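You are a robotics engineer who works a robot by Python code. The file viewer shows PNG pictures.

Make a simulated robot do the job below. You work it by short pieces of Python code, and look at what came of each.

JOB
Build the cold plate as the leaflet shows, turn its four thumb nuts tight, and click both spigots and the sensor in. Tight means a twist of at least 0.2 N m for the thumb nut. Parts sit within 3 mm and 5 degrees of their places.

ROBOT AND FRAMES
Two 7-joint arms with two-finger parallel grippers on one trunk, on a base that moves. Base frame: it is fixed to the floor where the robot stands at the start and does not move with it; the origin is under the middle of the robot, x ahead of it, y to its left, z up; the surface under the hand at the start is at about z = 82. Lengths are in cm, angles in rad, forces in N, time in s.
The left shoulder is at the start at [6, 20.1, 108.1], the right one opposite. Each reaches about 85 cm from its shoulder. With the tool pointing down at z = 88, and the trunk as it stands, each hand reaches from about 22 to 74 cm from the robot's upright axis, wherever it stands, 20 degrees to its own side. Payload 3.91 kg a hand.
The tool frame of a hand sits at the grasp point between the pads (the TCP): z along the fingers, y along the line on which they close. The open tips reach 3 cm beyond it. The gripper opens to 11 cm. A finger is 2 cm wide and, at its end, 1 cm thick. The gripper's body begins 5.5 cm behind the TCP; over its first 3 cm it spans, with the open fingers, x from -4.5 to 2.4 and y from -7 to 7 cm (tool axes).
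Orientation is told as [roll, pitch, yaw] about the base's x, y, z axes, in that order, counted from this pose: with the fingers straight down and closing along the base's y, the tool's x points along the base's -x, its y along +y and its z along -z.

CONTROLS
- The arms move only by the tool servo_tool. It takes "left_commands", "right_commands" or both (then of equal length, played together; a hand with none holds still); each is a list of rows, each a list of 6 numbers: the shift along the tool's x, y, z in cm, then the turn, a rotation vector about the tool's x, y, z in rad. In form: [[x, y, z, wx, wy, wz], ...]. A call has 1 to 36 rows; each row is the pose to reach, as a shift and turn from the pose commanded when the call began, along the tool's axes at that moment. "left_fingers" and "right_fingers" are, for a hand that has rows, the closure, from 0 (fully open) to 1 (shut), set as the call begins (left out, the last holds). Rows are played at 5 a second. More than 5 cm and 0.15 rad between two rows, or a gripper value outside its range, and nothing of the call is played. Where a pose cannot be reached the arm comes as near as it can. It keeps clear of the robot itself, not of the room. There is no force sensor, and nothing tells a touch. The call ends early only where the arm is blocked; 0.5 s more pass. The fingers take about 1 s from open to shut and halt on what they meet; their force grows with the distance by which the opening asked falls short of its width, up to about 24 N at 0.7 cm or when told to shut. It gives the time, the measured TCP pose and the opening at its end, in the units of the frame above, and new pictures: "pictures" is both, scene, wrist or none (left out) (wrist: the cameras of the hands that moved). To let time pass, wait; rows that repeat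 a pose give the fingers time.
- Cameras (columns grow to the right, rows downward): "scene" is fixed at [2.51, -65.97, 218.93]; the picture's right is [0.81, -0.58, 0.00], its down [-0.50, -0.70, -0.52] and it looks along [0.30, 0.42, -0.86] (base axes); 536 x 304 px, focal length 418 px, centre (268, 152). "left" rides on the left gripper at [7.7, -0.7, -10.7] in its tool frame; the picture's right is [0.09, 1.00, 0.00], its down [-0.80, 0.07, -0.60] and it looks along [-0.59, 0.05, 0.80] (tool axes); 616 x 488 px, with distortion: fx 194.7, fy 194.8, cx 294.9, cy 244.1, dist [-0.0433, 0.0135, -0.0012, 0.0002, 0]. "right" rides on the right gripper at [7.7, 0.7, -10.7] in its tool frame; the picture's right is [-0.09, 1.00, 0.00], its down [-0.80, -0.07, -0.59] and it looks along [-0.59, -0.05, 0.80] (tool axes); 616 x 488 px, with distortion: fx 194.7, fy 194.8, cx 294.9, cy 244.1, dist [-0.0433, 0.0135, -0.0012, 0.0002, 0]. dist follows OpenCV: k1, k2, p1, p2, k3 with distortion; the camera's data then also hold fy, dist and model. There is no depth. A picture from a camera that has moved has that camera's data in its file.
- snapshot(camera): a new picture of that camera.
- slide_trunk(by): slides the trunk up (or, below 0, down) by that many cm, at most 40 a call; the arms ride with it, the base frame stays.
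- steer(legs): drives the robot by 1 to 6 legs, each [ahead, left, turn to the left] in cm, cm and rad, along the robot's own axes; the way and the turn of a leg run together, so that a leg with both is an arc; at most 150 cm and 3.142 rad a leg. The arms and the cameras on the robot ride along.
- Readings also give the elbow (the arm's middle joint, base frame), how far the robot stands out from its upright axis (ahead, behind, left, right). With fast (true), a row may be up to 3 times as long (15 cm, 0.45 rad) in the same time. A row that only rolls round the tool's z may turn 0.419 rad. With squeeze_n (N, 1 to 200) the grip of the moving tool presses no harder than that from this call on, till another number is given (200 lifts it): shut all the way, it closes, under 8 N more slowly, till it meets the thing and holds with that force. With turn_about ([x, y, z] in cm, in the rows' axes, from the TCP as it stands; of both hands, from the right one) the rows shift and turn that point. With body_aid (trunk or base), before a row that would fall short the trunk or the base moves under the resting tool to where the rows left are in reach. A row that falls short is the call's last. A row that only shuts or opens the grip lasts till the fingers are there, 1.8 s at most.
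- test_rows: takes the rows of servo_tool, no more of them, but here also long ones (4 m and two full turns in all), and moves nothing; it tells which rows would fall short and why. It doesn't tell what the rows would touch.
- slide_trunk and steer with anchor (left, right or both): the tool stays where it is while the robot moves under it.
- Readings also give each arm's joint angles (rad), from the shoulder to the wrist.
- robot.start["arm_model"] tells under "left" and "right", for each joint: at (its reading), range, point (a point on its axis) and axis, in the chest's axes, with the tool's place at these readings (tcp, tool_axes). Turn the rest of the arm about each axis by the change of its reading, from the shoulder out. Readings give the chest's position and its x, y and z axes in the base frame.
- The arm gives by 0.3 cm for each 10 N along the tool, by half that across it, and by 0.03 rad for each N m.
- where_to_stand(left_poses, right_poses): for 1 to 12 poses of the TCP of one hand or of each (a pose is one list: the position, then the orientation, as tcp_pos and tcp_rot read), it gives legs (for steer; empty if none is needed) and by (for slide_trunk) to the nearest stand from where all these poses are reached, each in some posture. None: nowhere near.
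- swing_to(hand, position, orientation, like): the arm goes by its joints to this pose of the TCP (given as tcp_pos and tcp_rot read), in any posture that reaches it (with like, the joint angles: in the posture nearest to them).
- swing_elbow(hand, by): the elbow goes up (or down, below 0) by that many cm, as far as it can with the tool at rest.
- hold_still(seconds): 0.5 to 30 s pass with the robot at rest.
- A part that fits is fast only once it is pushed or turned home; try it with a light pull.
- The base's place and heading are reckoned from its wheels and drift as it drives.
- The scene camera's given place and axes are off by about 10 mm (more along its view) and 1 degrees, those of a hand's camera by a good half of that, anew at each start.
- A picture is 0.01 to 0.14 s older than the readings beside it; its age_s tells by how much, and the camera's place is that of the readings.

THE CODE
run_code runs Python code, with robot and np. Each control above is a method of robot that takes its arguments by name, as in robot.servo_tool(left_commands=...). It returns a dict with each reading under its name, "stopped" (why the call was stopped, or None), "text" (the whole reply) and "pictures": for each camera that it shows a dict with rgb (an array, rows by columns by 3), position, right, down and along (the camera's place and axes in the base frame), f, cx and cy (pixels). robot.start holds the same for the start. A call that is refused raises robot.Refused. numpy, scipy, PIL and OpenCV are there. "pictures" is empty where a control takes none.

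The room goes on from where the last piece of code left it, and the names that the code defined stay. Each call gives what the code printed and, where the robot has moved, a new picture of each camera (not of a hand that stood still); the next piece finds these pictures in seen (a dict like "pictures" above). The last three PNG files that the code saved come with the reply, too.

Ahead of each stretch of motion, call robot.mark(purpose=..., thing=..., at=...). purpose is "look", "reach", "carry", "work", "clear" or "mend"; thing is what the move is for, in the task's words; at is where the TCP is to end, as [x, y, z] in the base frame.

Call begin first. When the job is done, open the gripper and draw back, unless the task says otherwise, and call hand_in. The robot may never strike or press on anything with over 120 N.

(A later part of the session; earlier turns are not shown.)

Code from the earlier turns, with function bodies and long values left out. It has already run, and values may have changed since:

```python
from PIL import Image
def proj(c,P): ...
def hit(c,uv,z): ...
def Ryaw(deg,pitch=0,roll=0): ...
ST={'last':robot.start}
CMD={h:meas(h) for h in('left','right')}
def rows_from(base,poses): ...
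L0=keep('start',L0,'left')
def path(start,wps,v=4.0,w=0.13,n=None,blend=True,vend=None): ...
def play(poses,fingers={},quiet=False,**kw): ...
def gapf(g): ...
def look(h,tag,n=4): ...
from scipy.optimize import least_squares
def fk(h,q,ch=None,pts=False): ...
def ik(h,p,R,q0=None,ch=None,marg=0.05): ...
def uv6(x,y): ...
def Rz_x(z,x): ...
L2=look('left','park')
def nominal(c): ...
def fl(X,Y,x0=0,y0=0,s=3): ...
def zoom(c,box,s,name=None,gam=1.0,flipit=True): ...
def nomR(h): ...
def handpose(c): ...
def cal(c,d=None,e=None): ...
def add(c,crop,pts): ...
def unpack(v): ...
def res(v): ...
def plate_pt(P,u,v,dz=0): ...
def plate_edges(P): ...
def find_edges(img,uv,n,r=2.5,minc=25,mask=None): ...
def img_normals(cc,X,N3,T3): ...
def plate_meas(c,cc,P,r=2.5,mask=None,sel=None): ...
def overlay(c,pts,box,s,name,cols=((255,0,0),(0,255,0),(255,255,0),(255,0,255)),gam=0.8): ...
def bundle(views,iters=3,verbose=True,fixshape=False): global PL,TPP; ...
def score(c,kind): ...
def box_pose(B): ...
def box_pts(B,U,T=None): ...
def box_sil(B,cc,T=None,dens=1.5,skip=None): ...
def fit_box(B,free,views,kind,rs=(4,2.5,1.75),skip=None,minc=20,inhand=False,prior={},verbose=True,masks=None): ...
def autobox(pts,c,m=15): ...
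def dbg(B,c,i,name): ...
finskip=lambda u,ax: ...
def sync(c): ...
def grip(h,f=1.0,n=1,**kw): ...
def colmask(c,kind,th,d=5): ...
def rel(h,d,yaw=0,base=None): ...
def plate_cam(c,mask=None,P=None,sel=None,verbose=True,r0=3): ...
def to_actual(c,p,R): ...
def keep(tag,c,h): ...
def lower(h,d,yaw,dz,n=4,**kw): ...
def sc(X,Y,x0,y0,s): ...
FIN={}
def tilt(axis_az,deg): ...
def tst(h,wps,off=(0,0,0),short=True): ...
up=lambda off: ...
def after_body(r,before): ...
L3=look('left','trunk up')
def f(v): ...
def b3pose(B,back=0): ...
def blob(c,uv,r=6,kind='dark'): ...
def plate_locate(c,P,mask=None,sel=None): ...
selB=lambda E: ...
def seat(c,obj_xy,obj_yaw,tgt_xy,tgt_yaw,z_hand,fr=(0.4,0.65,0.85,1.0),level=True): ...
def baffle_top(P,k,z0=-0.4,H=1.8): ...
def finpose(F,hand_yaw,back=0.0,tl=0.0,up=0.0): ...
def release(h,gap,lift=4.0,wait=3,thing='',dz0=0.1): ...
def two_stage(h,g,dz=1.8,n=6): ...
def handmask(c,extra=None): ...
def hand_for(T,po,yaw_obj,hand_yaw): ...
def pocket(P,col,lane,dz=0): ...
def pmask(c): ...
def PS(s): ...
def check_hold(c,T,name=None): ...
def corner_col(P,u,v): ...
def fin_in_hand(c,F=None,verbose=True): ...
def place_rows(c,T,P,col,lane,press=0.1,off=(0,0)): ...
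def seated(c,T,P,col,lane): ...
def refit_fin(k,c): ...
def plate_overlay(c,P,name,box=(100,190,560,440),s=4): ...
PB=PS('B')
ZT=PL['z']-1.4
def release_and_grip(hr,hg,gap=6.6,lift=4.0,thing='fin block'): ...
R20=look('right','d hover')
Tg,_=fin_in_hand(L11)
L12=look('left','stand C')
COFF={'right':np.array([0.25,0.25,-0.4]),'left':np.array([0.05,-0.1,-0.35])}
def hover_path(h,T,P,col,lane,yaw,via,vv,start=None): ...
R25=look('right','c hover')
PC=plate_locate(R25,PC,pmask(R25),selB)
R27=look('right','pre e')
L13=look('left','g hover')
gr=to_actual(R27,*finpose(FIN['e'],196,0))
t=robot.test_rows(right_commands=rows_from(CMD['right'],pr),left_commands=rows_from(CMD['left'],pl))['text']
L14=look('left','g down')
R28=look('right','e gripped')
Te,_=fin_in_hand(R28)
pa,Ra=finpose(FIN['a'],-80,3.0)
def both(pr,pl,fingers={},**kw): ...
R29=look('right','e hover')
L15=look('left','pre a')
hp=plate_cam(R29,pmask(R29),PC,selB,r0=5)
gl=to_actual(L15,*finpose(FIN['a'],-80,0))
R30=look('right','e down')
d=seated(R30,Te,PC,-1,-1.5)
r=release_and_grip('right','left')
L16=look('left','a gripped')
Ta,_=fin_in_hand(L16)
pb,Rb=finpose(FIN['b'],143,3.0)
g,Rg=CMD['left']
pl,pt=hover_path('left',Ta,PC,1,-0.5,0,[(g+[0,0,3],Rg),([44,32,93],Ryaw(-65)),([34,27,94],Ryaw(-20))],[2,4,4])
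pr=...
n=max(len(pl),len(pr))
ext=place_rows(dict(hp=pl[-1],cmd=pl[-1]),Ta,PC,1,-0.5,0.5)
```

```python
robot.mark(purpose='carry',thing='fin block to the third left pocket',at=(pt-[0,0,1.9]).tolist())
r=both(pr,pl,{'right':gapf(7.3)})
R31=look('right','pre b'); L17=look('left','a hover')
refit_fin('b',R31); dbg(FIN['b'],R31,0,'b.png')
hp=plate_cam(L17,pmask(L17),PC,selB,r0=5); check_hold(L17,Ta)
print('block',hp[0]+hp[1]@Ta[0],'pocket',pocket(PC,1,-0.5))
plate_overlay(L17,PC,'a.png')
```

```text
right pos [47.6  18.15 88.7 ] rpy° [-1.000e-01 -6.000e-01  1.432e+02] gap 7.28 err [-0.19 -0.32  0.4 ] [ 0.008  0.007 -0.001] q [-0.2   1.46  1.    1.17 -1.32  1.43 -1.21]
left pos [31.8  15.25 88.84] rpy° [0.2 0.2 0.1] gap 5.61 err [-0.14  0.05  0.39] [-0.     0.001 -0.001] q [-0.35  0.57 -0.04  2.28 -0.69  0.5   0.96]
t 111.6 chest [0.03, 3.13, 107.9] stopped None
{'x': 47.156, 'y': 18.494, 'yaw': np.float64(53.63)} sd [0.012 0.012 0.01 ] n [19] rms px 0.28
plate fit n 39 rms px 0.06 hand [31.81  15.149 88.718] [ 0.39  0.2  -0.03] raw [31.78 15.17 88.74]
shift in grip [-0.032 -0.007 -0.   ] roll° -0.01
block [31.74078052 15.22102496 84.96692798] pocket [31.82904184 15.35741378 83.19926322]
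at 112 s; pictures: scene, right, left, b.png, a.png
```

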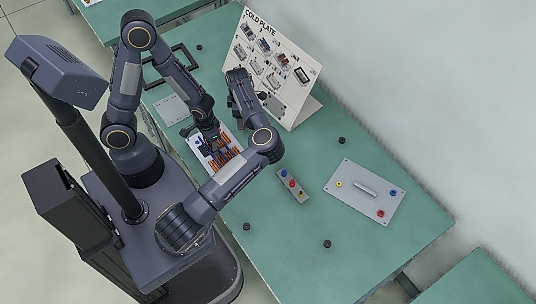

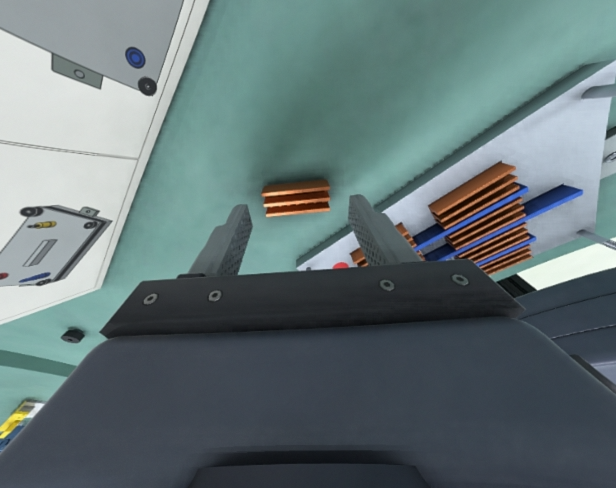

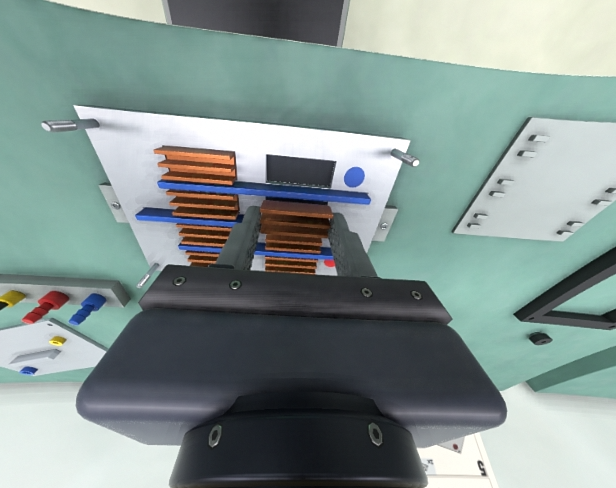

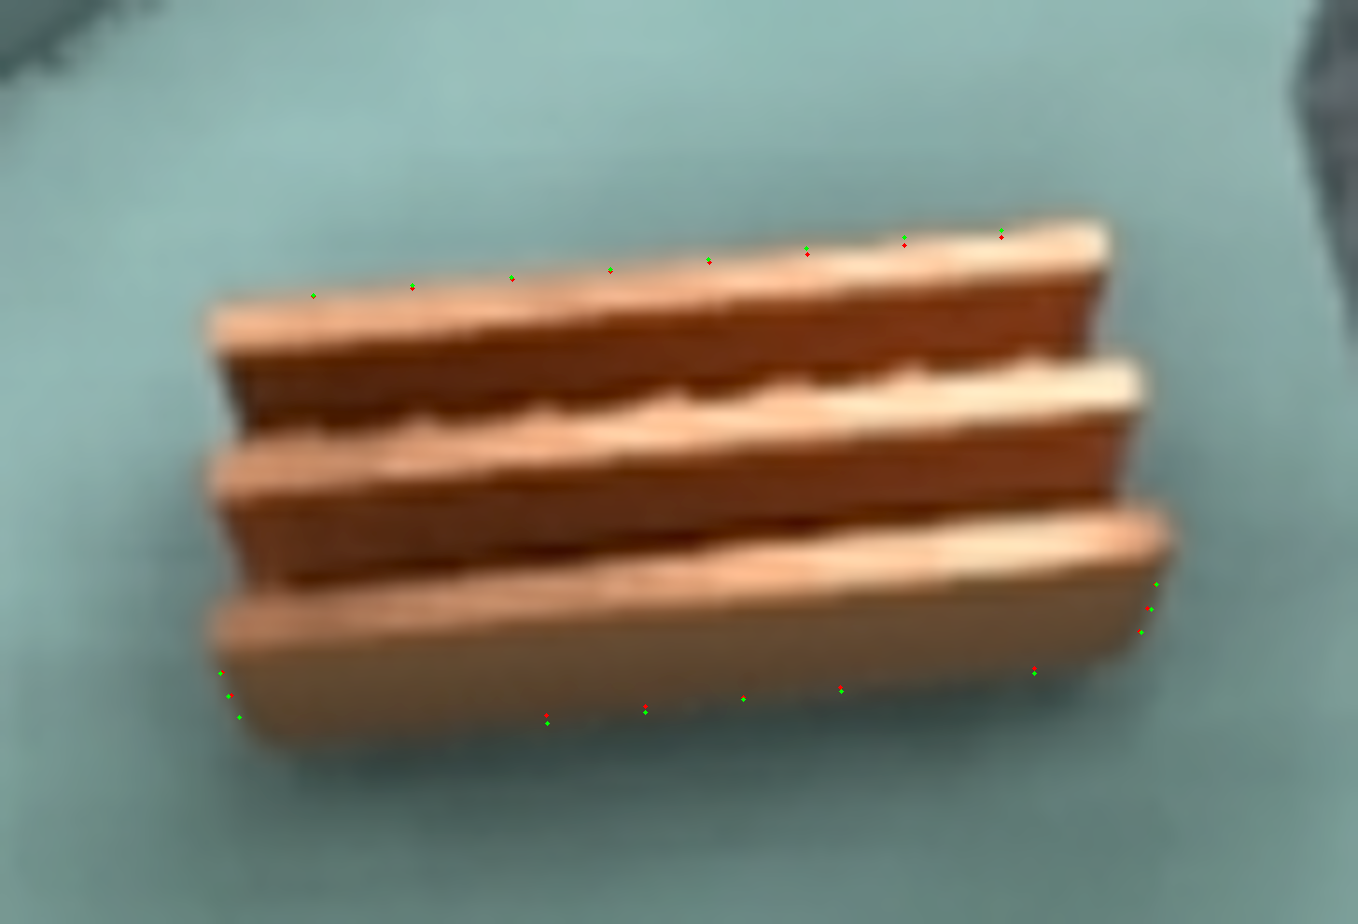

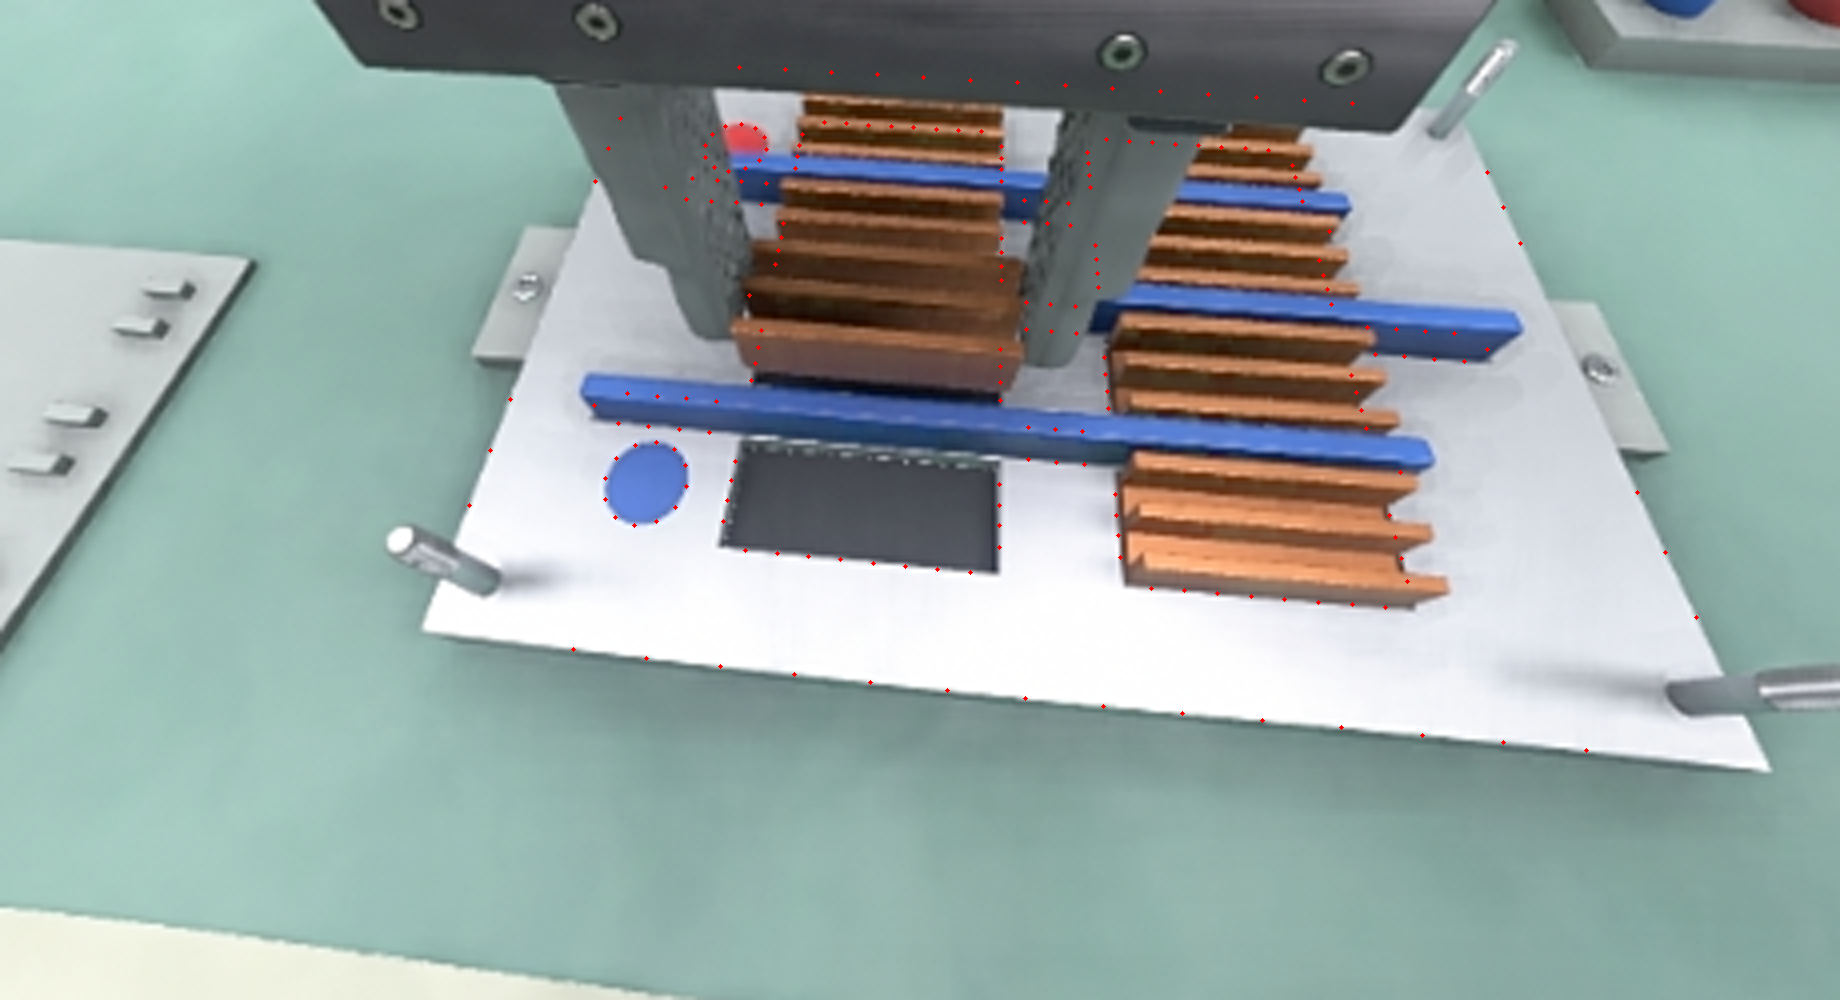

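```python
gr=to_actual(R31,*finpose(FIN['b'],143,0))
r=both(two_stage('right',gr),place_rows(L17,Ta,PC,1,-0.5),{'right':gapf(6.8)})
L18=look('left','a down'); d=seated(L18,Ta,PC,1,-0.5)
zoom(L18,(220,220,520,380),6,'a.png',0.8)
assert d[2]<0.17
r=release_and_grip('left','right')
assert 5.4<r['right_finger_gap']<5.7
R32=look('right','b gripped'); Tb,_=fin_in_hand(R32)
zoom(L12,(60,240,260,488),6,'b.png',0.6);zoom(L3,(150,280,340,488),7,'c.png',0.6);
```

```text
block [31.741 15.221 84.967] target [31.829 15.357 82.699]
right pos [47.21 18.51 85.6 ] rpy° [1.000e-01 5.000e-01 1.433e+02] gap 6.75 err [-0.37 -0.32  0.55] [ 0.001  0.002 -0.005] q [-0.2   1.52  0.97  1.16 -1.36  1.39 -1.2 ]
left pos [31.98 15.34 86.63] rpy° [ 0.1 -0.1  0.5] gap 5.61 err [-0.04 -0.    0.45] [-0.    -0.001  0.003] q [-0.37  0.65 -0.11  2.28 -0.75  0.41  1.  ]
t 113.1 chest [0.03, 3.25, 108.13] stopped None
plate fit n 39 rms px 0.12 hand [31.955 15.329 86.571] [ 0.12 -0.16  0.46] raw [31.97 15.51 86.72]
block minus seat [0.081 0.026 0.02 ]
left pos [31.98 15.45 90.64] rpy° [0.1 0.1 0.5] gap 6.59 err [-0.04  0.11  0.46] [-0.     0.001  0.003] q [-0.34  0.51 -0.02  2.28 -0.64  0.56  0.92]
right pos [47.23 18.51 85.56] rpy° [  0.3   0.3 143.3] gap 5.59 err [-0.35 -0.32  0.51] [-0.001  0.006 -0.005] q [-0.21  1.52  0.97  1.16 -1.36  1.39 -1.2 ]
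t 115.5 chest [0.04, 3.26, 108.13] stopped None
in hand [-0.018  0.017  3.764] z fit 0.15
at 115 s; pictures: scene, right, left, a.png, b.png, c.png
```

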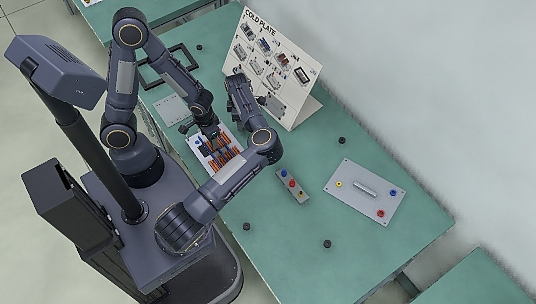

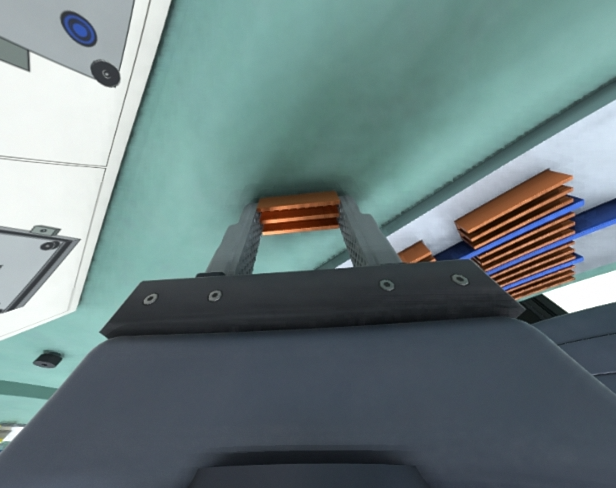

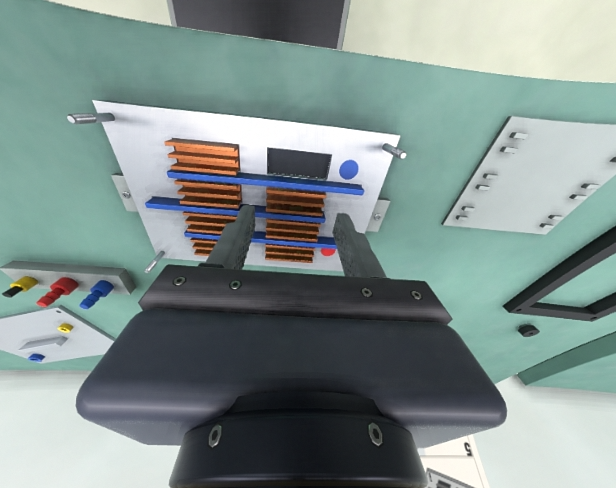

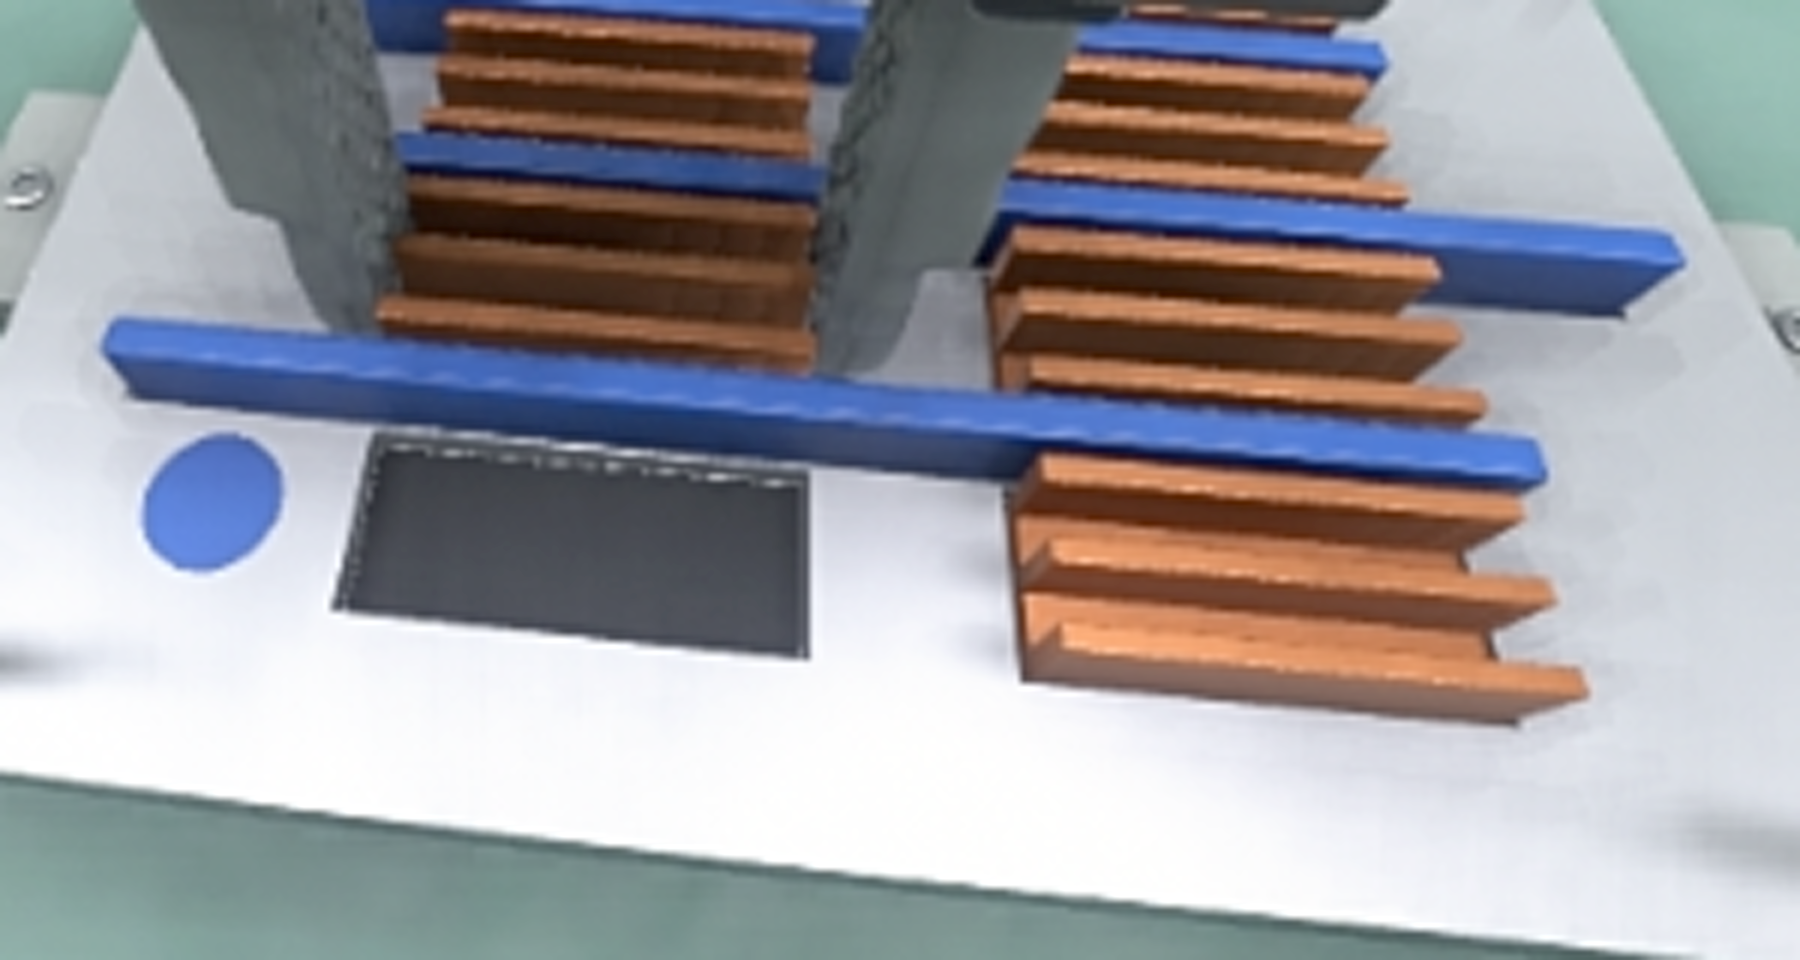

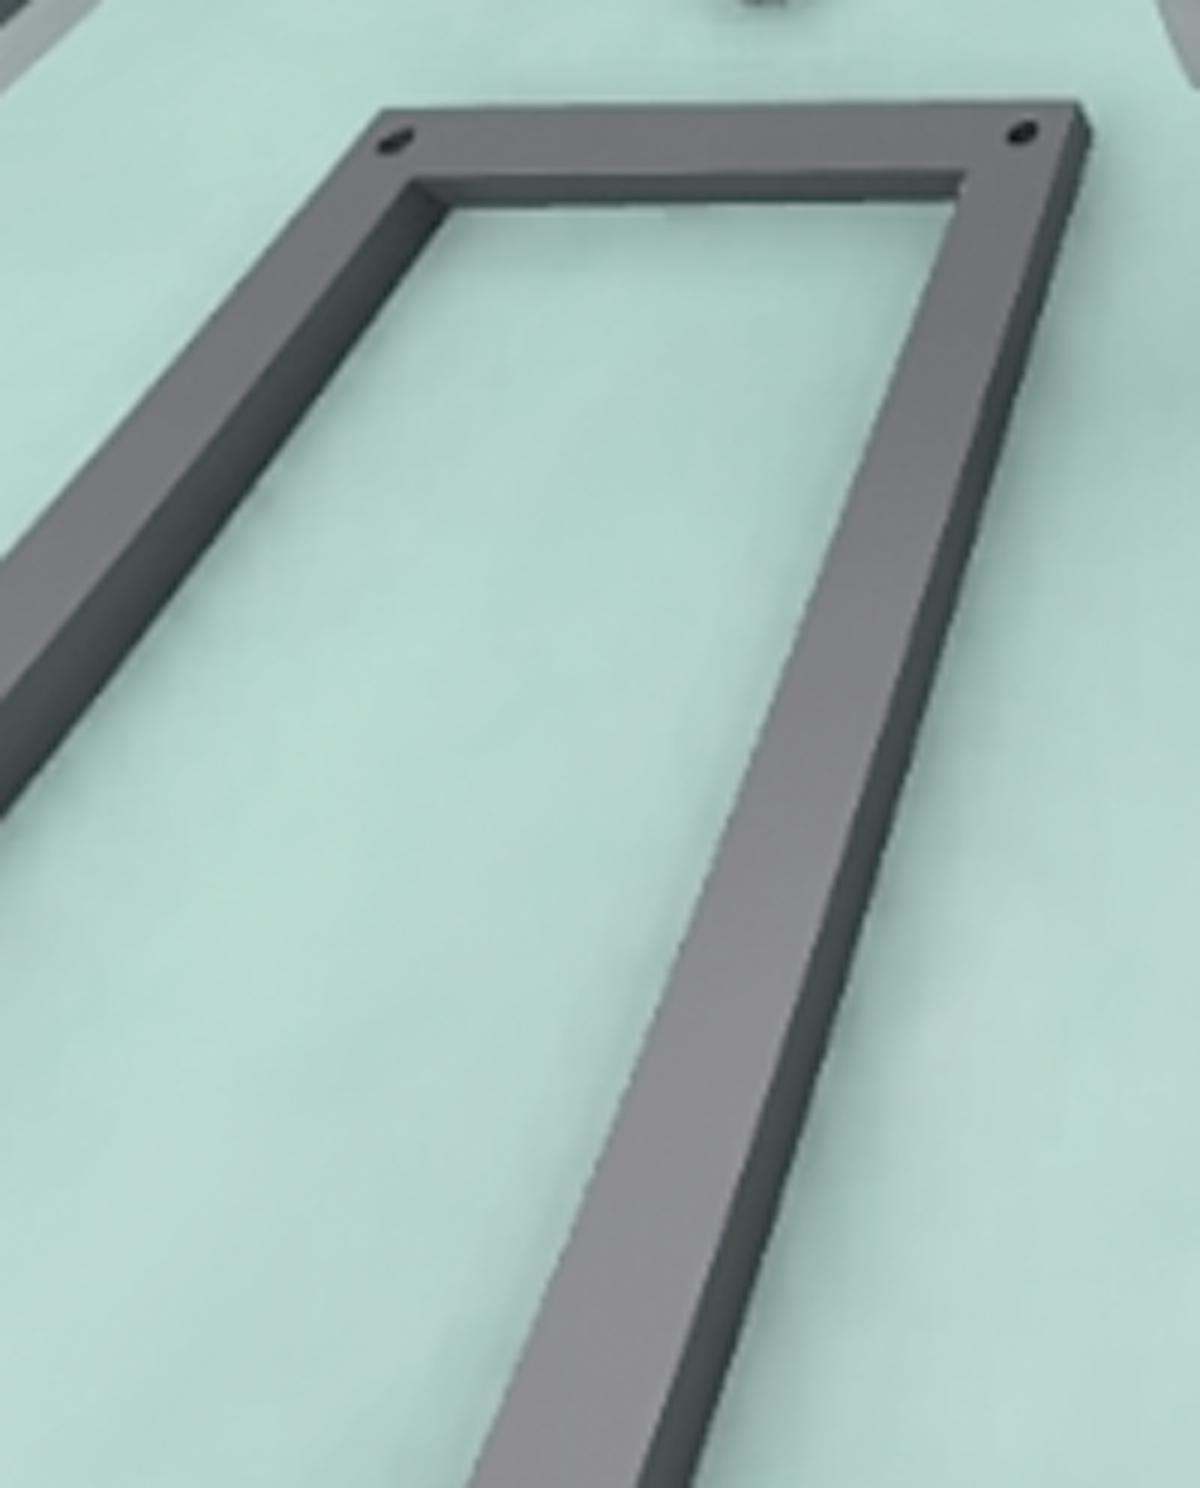

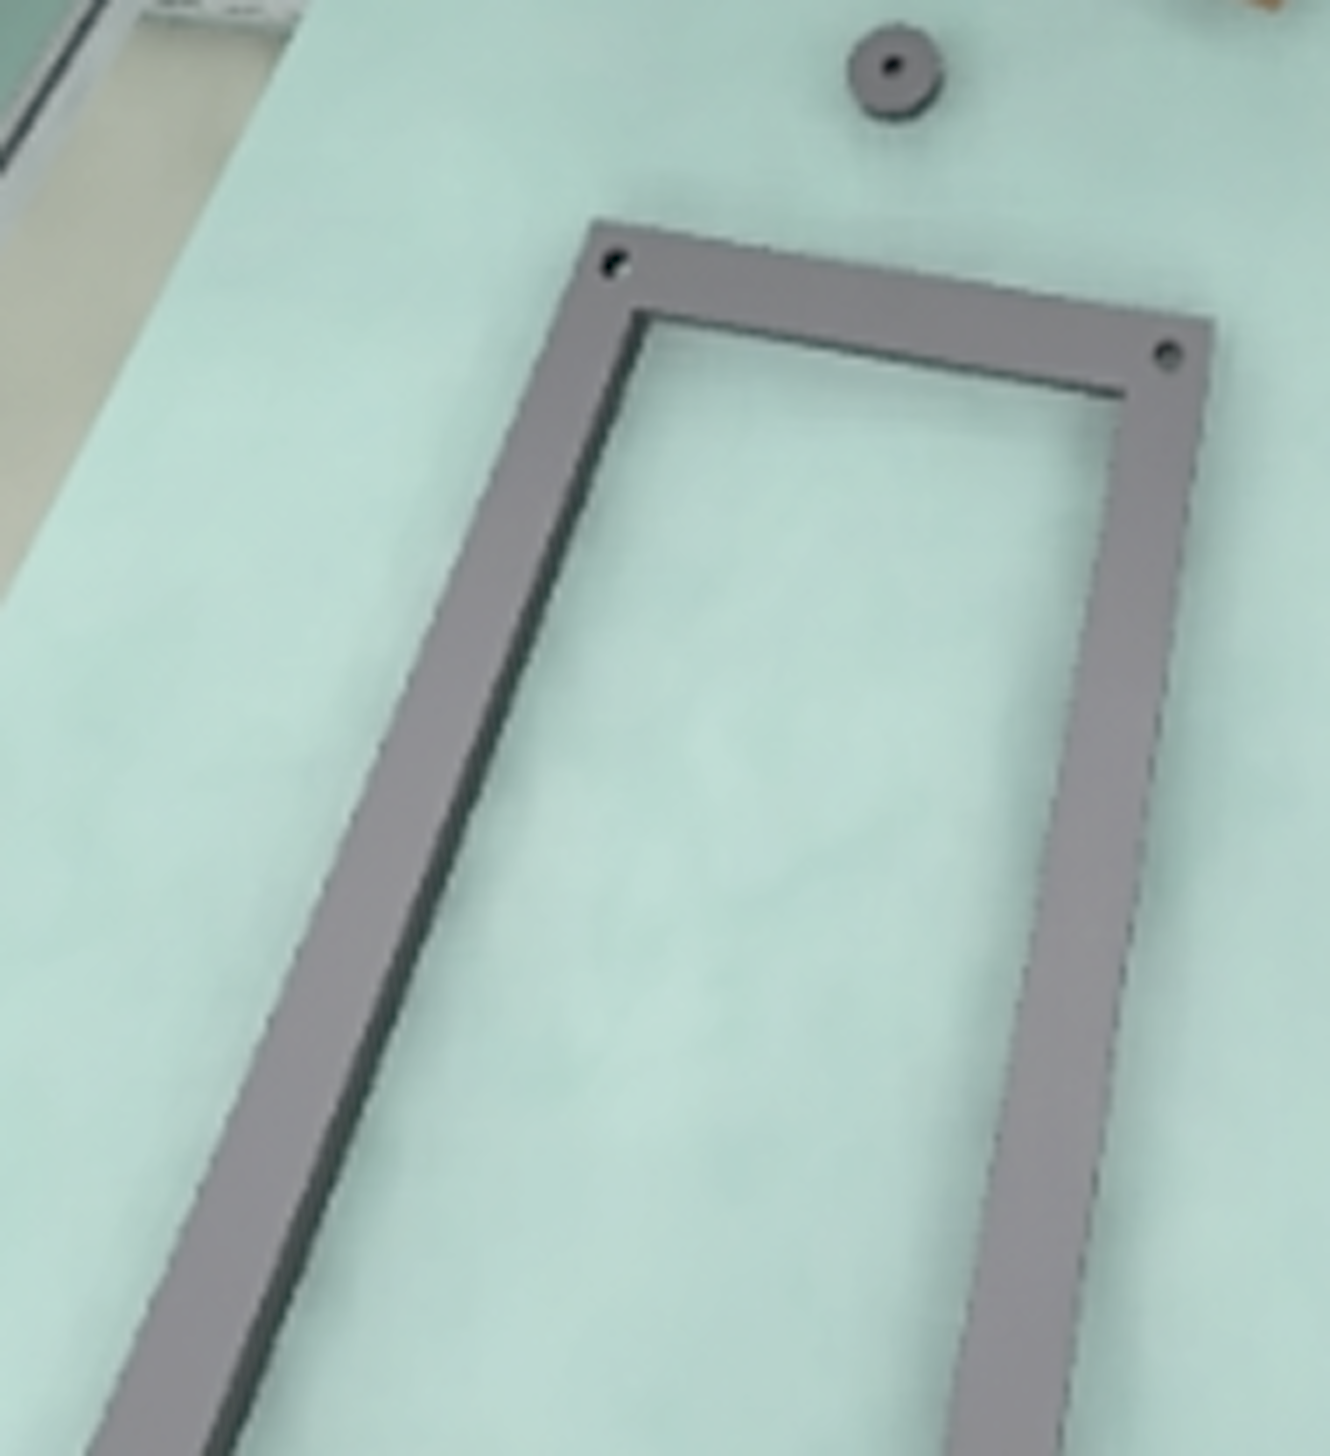

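```python
def frame_edges(B,cp):
    """silhouette samples of the frame seen from cp (frame's own axes); rows: side(0 outer,1 inner), axis, sign, t, top"""
    out=[]
    for inner in(0,1):
        h=np.array([B['L']/2,B['W']/2])-inner*B['bar']
        for ax in(0,1):
            o=1-ax
            for s in(1,-1):
                vis=(cp[o]*s>h[o]) if not inner else (cp[o]*s<h[o])
                for t in np.linspace(-.85,.85,int(h[ax]*1.6)): out.append((inner,ax,s,t,0 if vis else 1))
    return np.array(out,float)
def frame_pts(B,E,T=None):
    p,R=box_pose(B); n=len(E); h=np.array([B['L']/2,B['W']/2])[None]-E[:,:1]*B['bar']; ax=E[:,1].astype(int); i=np.arange(n)
    X=np.zeros((n,3)); X[i,ax]=E[:,3]*h[i,ax]; X[i,1-ax]=E[:,2]*h[i,1-ax]; X[:,2]=E[:,4]*B['H']
    N=np.zeros((n,3)); N[i,1-ax]=E[:,2]*(1-2*E[:,0]); Tn=np.zeros((n,3)); Tn[i,ax]=1
    return p+X@R.T,N@R.T,Tn@R.T
def fit_frame(B,free,views,rs=(6,4,2.5,2),prior={},masks=None,verbose=True,sel=None,kind='dark',minc=25):
    B=dict(B);B0=dict(B); ccs=[cal(c,None,c.get('e')) for c in views]
    for r in rs:
        ms=[]
        for j,(c,cc) in enumerate(zip(views,ccs)):
            p,R=box_pose(B); E=frame_edges(B,R.T@(cc['position']-p))
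            if sel: E=E[sel(E)]
            X,N,Tn=frame_pts(B,E); uv,n=img_normals(cc,X,N,Tn); m=handmask(c)
            if masks: m=m&masks[j]
            M,ok=find_edges(-score(c,kind),uv,n,r,minc,m); ms.append((E[ok],M[ok],n[ok]))
        def f(x):
            b=dict(B,**dict(zip(free,x)))
            return np.concatenate([((proj(cc,frame_pts(b,E)[0])-M)*n).sum(1)/0.3 for cc,(E,M,n) in zip(ccs,ms)]+[[(b[k]-B0[k])/prior.get(k,2.0) for k in free]])
        s=least_squares(f,[B[k] for k in free],loss='cauchy',f_scale=max(1,r-1)); B.update(zip(free,map(float,s.x)))
    sd=np.sqrt(np.diag(np.linalg.inv(s.jac.T@s.jac)))
    if verbose: print({k:(round(float(np.degrees(B[k])),2) if k in('yaw','roll','pitch') else round(B[k],3)) for k in free},'sd',np.round(sd,3),'n',[len(m[0]) for m in ms],'med px %.2f'%(0.3*np.median(abs(s.fun))))
    B['_dbg']=[(proj(cc,frame_pts(B,E)[0]),M) for cc,(E,M,n) in zip(ccs,ms)]
    return B
FR=dict(x=36.7,y=62.3,z=ZT,yaw=np.radians(-3.5),L=25.0,W=16.2,H=1.4,bar=2.0)
FR=fit_frame(FR,['x','y','yaw'],[L0],rs=(7,5,3)); FR=fit_frame(FR,['x','y','yaw','L','W','H','bar'],[L0,L2,L3],rs=(5,3,2))
FRC=fit_frame(FR,['x','y','yaw','H','bar'],[L12]); dbg(FRC,L12,0,'a.png')
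p,R=box_pose(FR)
for c,uv in((L3,fl(616,263,150,280,7)),(L3,fl(1168,355,150,280,7)),(L0,fl(155,724,0,150,3)),(L0,fl(368,766,0,150,3))):
    print('hole',np.round(R.T@(hit(cal(c,None,c.get('e')),uv,ZT+FR['H'])-p),2))
def stud_line(P,su,sv,a=11.5,b=7.1,h=3.5): return np.array([plate_pt(P,su*a,sv*b,z) for z in(0,1.4,2.0,h)])
ims=[]
for c,su,sv in((L17,1,-1),(R25,-1,1),(R20,-1,1),(R29,1,-1)):
    P=PC if c is not R20 else PB
    q=proj(cal(c,None,c['e']),stud_line(P,su,sv)); m=(np.array([615,487])-q.mean(0)).astype(int); b=(max(0,m[0]-35),max(0,m[1]-25),max(0,m[0]-35)+70,max(0,m[1]-25)+50)
    overlay(c,[q],b,12,'t.png'); ims.append(np.array(Image.open('t.png')))
Image.fromarray(np.vstack([np.hstack(ims[:2]),np.hstack(ims[2:])])).save('b.png')
import os; os.remove('t.png')
```

```text
{'x': 36.454, 'y': 62.629, 'yaw': -3.28} sd [0.009 0.013 0.001] n [113] med px 0.24
{'x': 36.477, 'y': 62.355, 'yaw': -3.39, 'L': 24.969, 'W': 16.158, 'H': 1.656, 'bar': 1.882} sd [0.007 0.01  0.001 0.022 0.023 0.024 0.014] n [110, 64, 72] med px 0.14
{'x': 36.593, 'y': 62.691, 'yaw': -3.43, 'H': 1.456, 'bar': 1.825} sd [0.016 0.011 0.001 0.015 0.01 ] n [77] med px 0.13
hole [11.5   7.02  1.66]
hole [11.51 -7.06  1.66]
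hole [-11.45   7.23   1.66]
hole [-11.52  -7.11   1.66]
at 115 s; pictures: a.png, b.png
```

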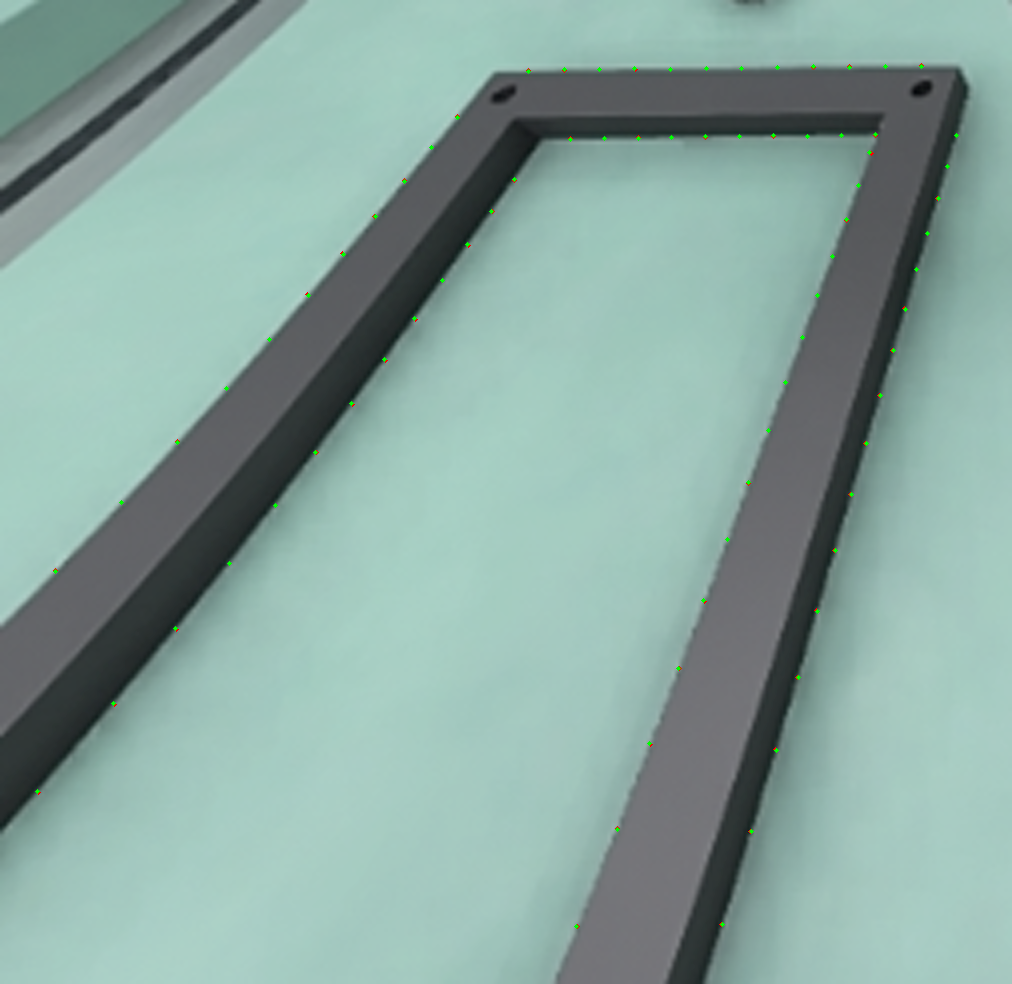

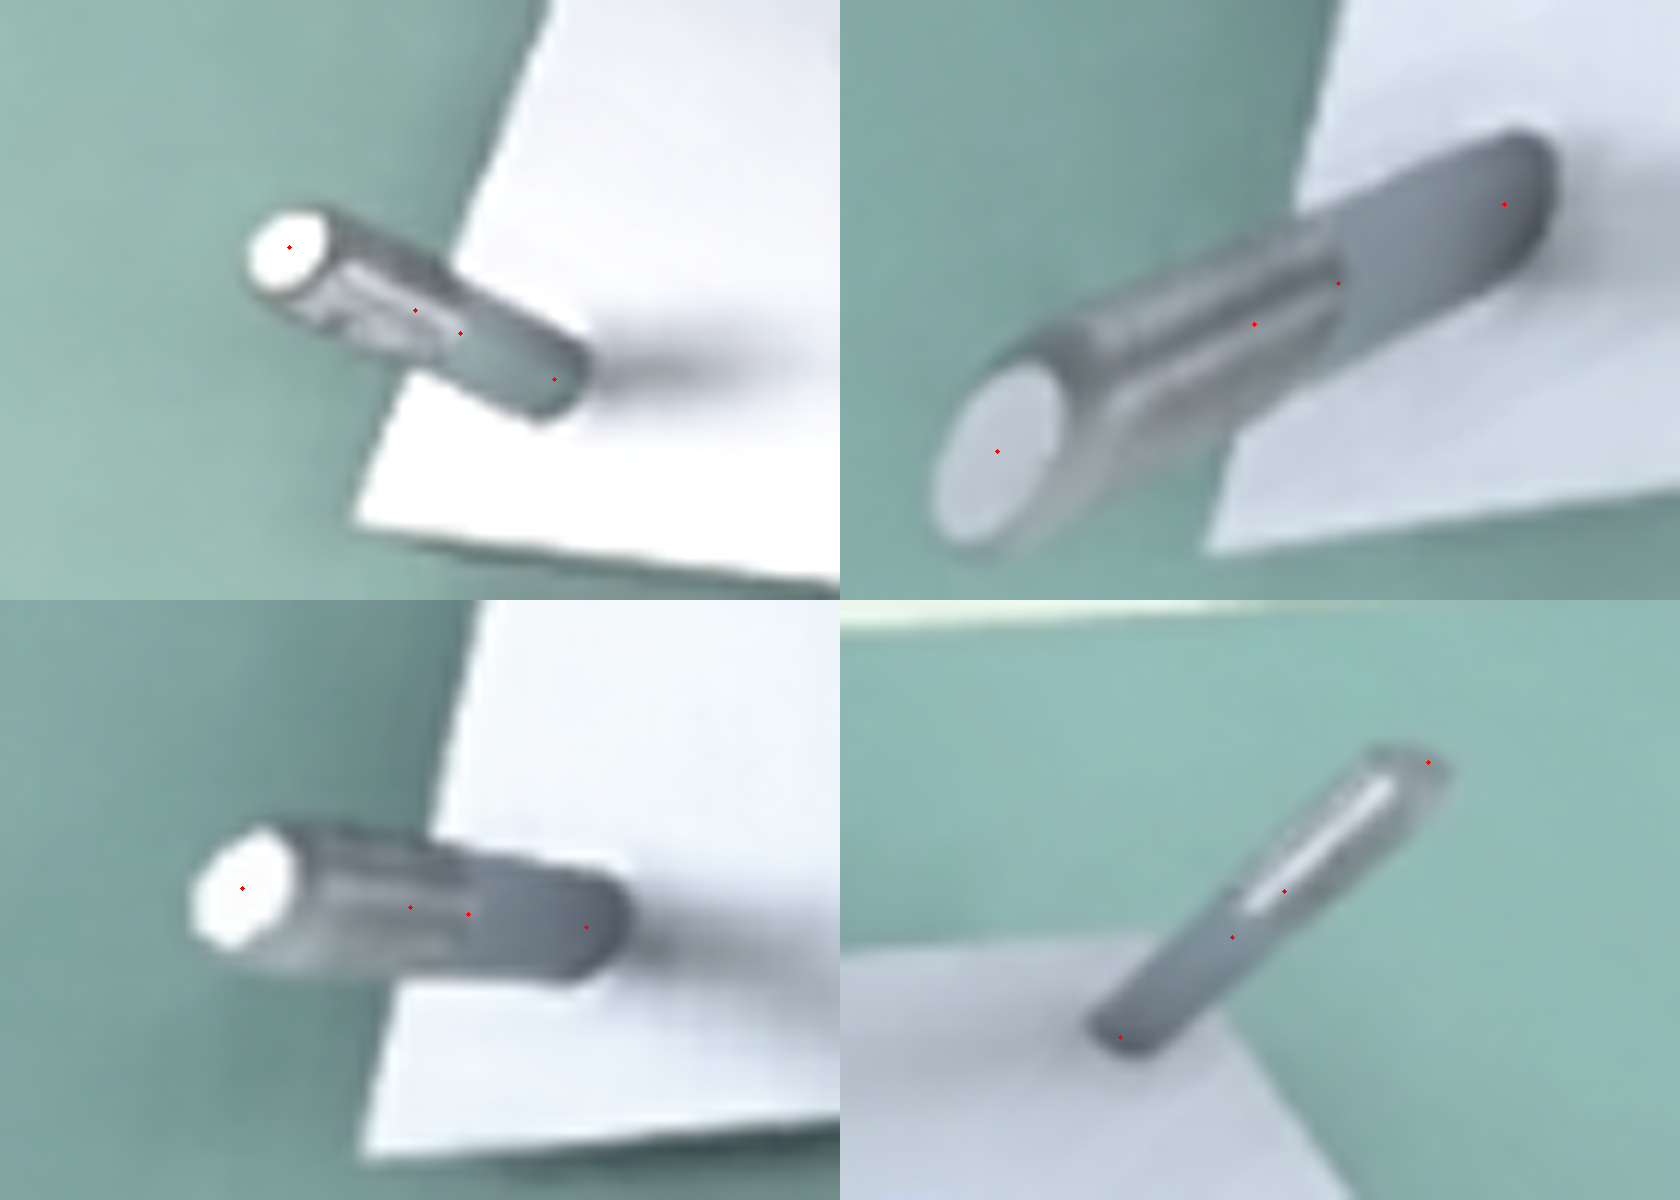

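```python
FRC.update(L=25.03,W=16.2,H=1.42,bar=1.85)
def frame_grip(B,up=0.0):
    p,R=box_pose(B); q=p+R@[0,-(B['W']/2-B['bar']/2),0]; return np.array([q[0],q[1],85.3+up]),Ryaw(np.degrees(B['yaw']))
pf_,Rf_=frame_grip(FRC,3.5)
g,Rg=CMD['right']
pr,pt=hover_path('right',Tb,PC,1,-1.5,180,[(g+[0,0,3],Rg),([44,15,93],Ryaw(150))],[1.6,3])
pl=path(CMD['left'],[([32,20,94],Ryaw(0)),(pf_+[-1,-5,4.5],Rf_),(pf_+COFF['left'],Rf_)],v=[4,4.8,3])
robot.mark(purpose='carry',thing='last fin block to the near left pocket',at=(pt-[0,0,1.9]).tolist())
r=both([CMD['right']]+pr,pl,{'left':gapf(4.0)})
R33=look('right','b hover'); L19=look('left','pre frame')
FRC=fit_frame(FRC,['x','y','yaw'],[L19]); dbg(FRC,L19,0,'b.png')
hp=plate_cam(R33,pmask(R33),PC,selB,r0=5); check_hold(R33,Tb)
print('block',hp[0]+hp[1]@Tb[0],'pocket',pocket(PC,1,-1.5))
plate_overlay(R33,PC,'a.png',(100,190,560,488))
```

```text
right pos [28.44 15.33 88.86] rpy° [1.000e-01 0.000e+00 1.797e+02] gap 5.59 err [-0.44 -0.31  0.45] [ 0.003  0.003 -0.007] q [-0.18  1.39  1.07  1.84 -1.39  1.37 -1.22]
left pos [36.06 55.58 88.7 ] rpy° [-0.2  0.  -3.6] gap 3.99 err [-0.15  0.15  0.25] [-0.003  0.    -0.002] q [ 0.67  0.51 -0.15  1.66 -0.25  0.74 -0.69]
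t 118.6 chest [0.01, 3.48, 107.93] stopped None
{'x': 36.521, 'y': 62.492, 'yaw': -3.22} sd [0.004 0.006 0.001] n [74] med px 0.11
plate fit n 14 rms px 0.04 hand [28.652 15.442 88.899] [1.3000e-01 1.1000e-01 1.7966e+02] raw [28.65 15.46 88.86]
shift in grip [-0.089  0.001 -0.   ] roll° 6.21
block [28.64064057 15.41748338 85.13570725] pocket [28.62460054 15.35078893 83.19926322]
at 119 s; pictures: scene, right, left, b.png, a.png
```

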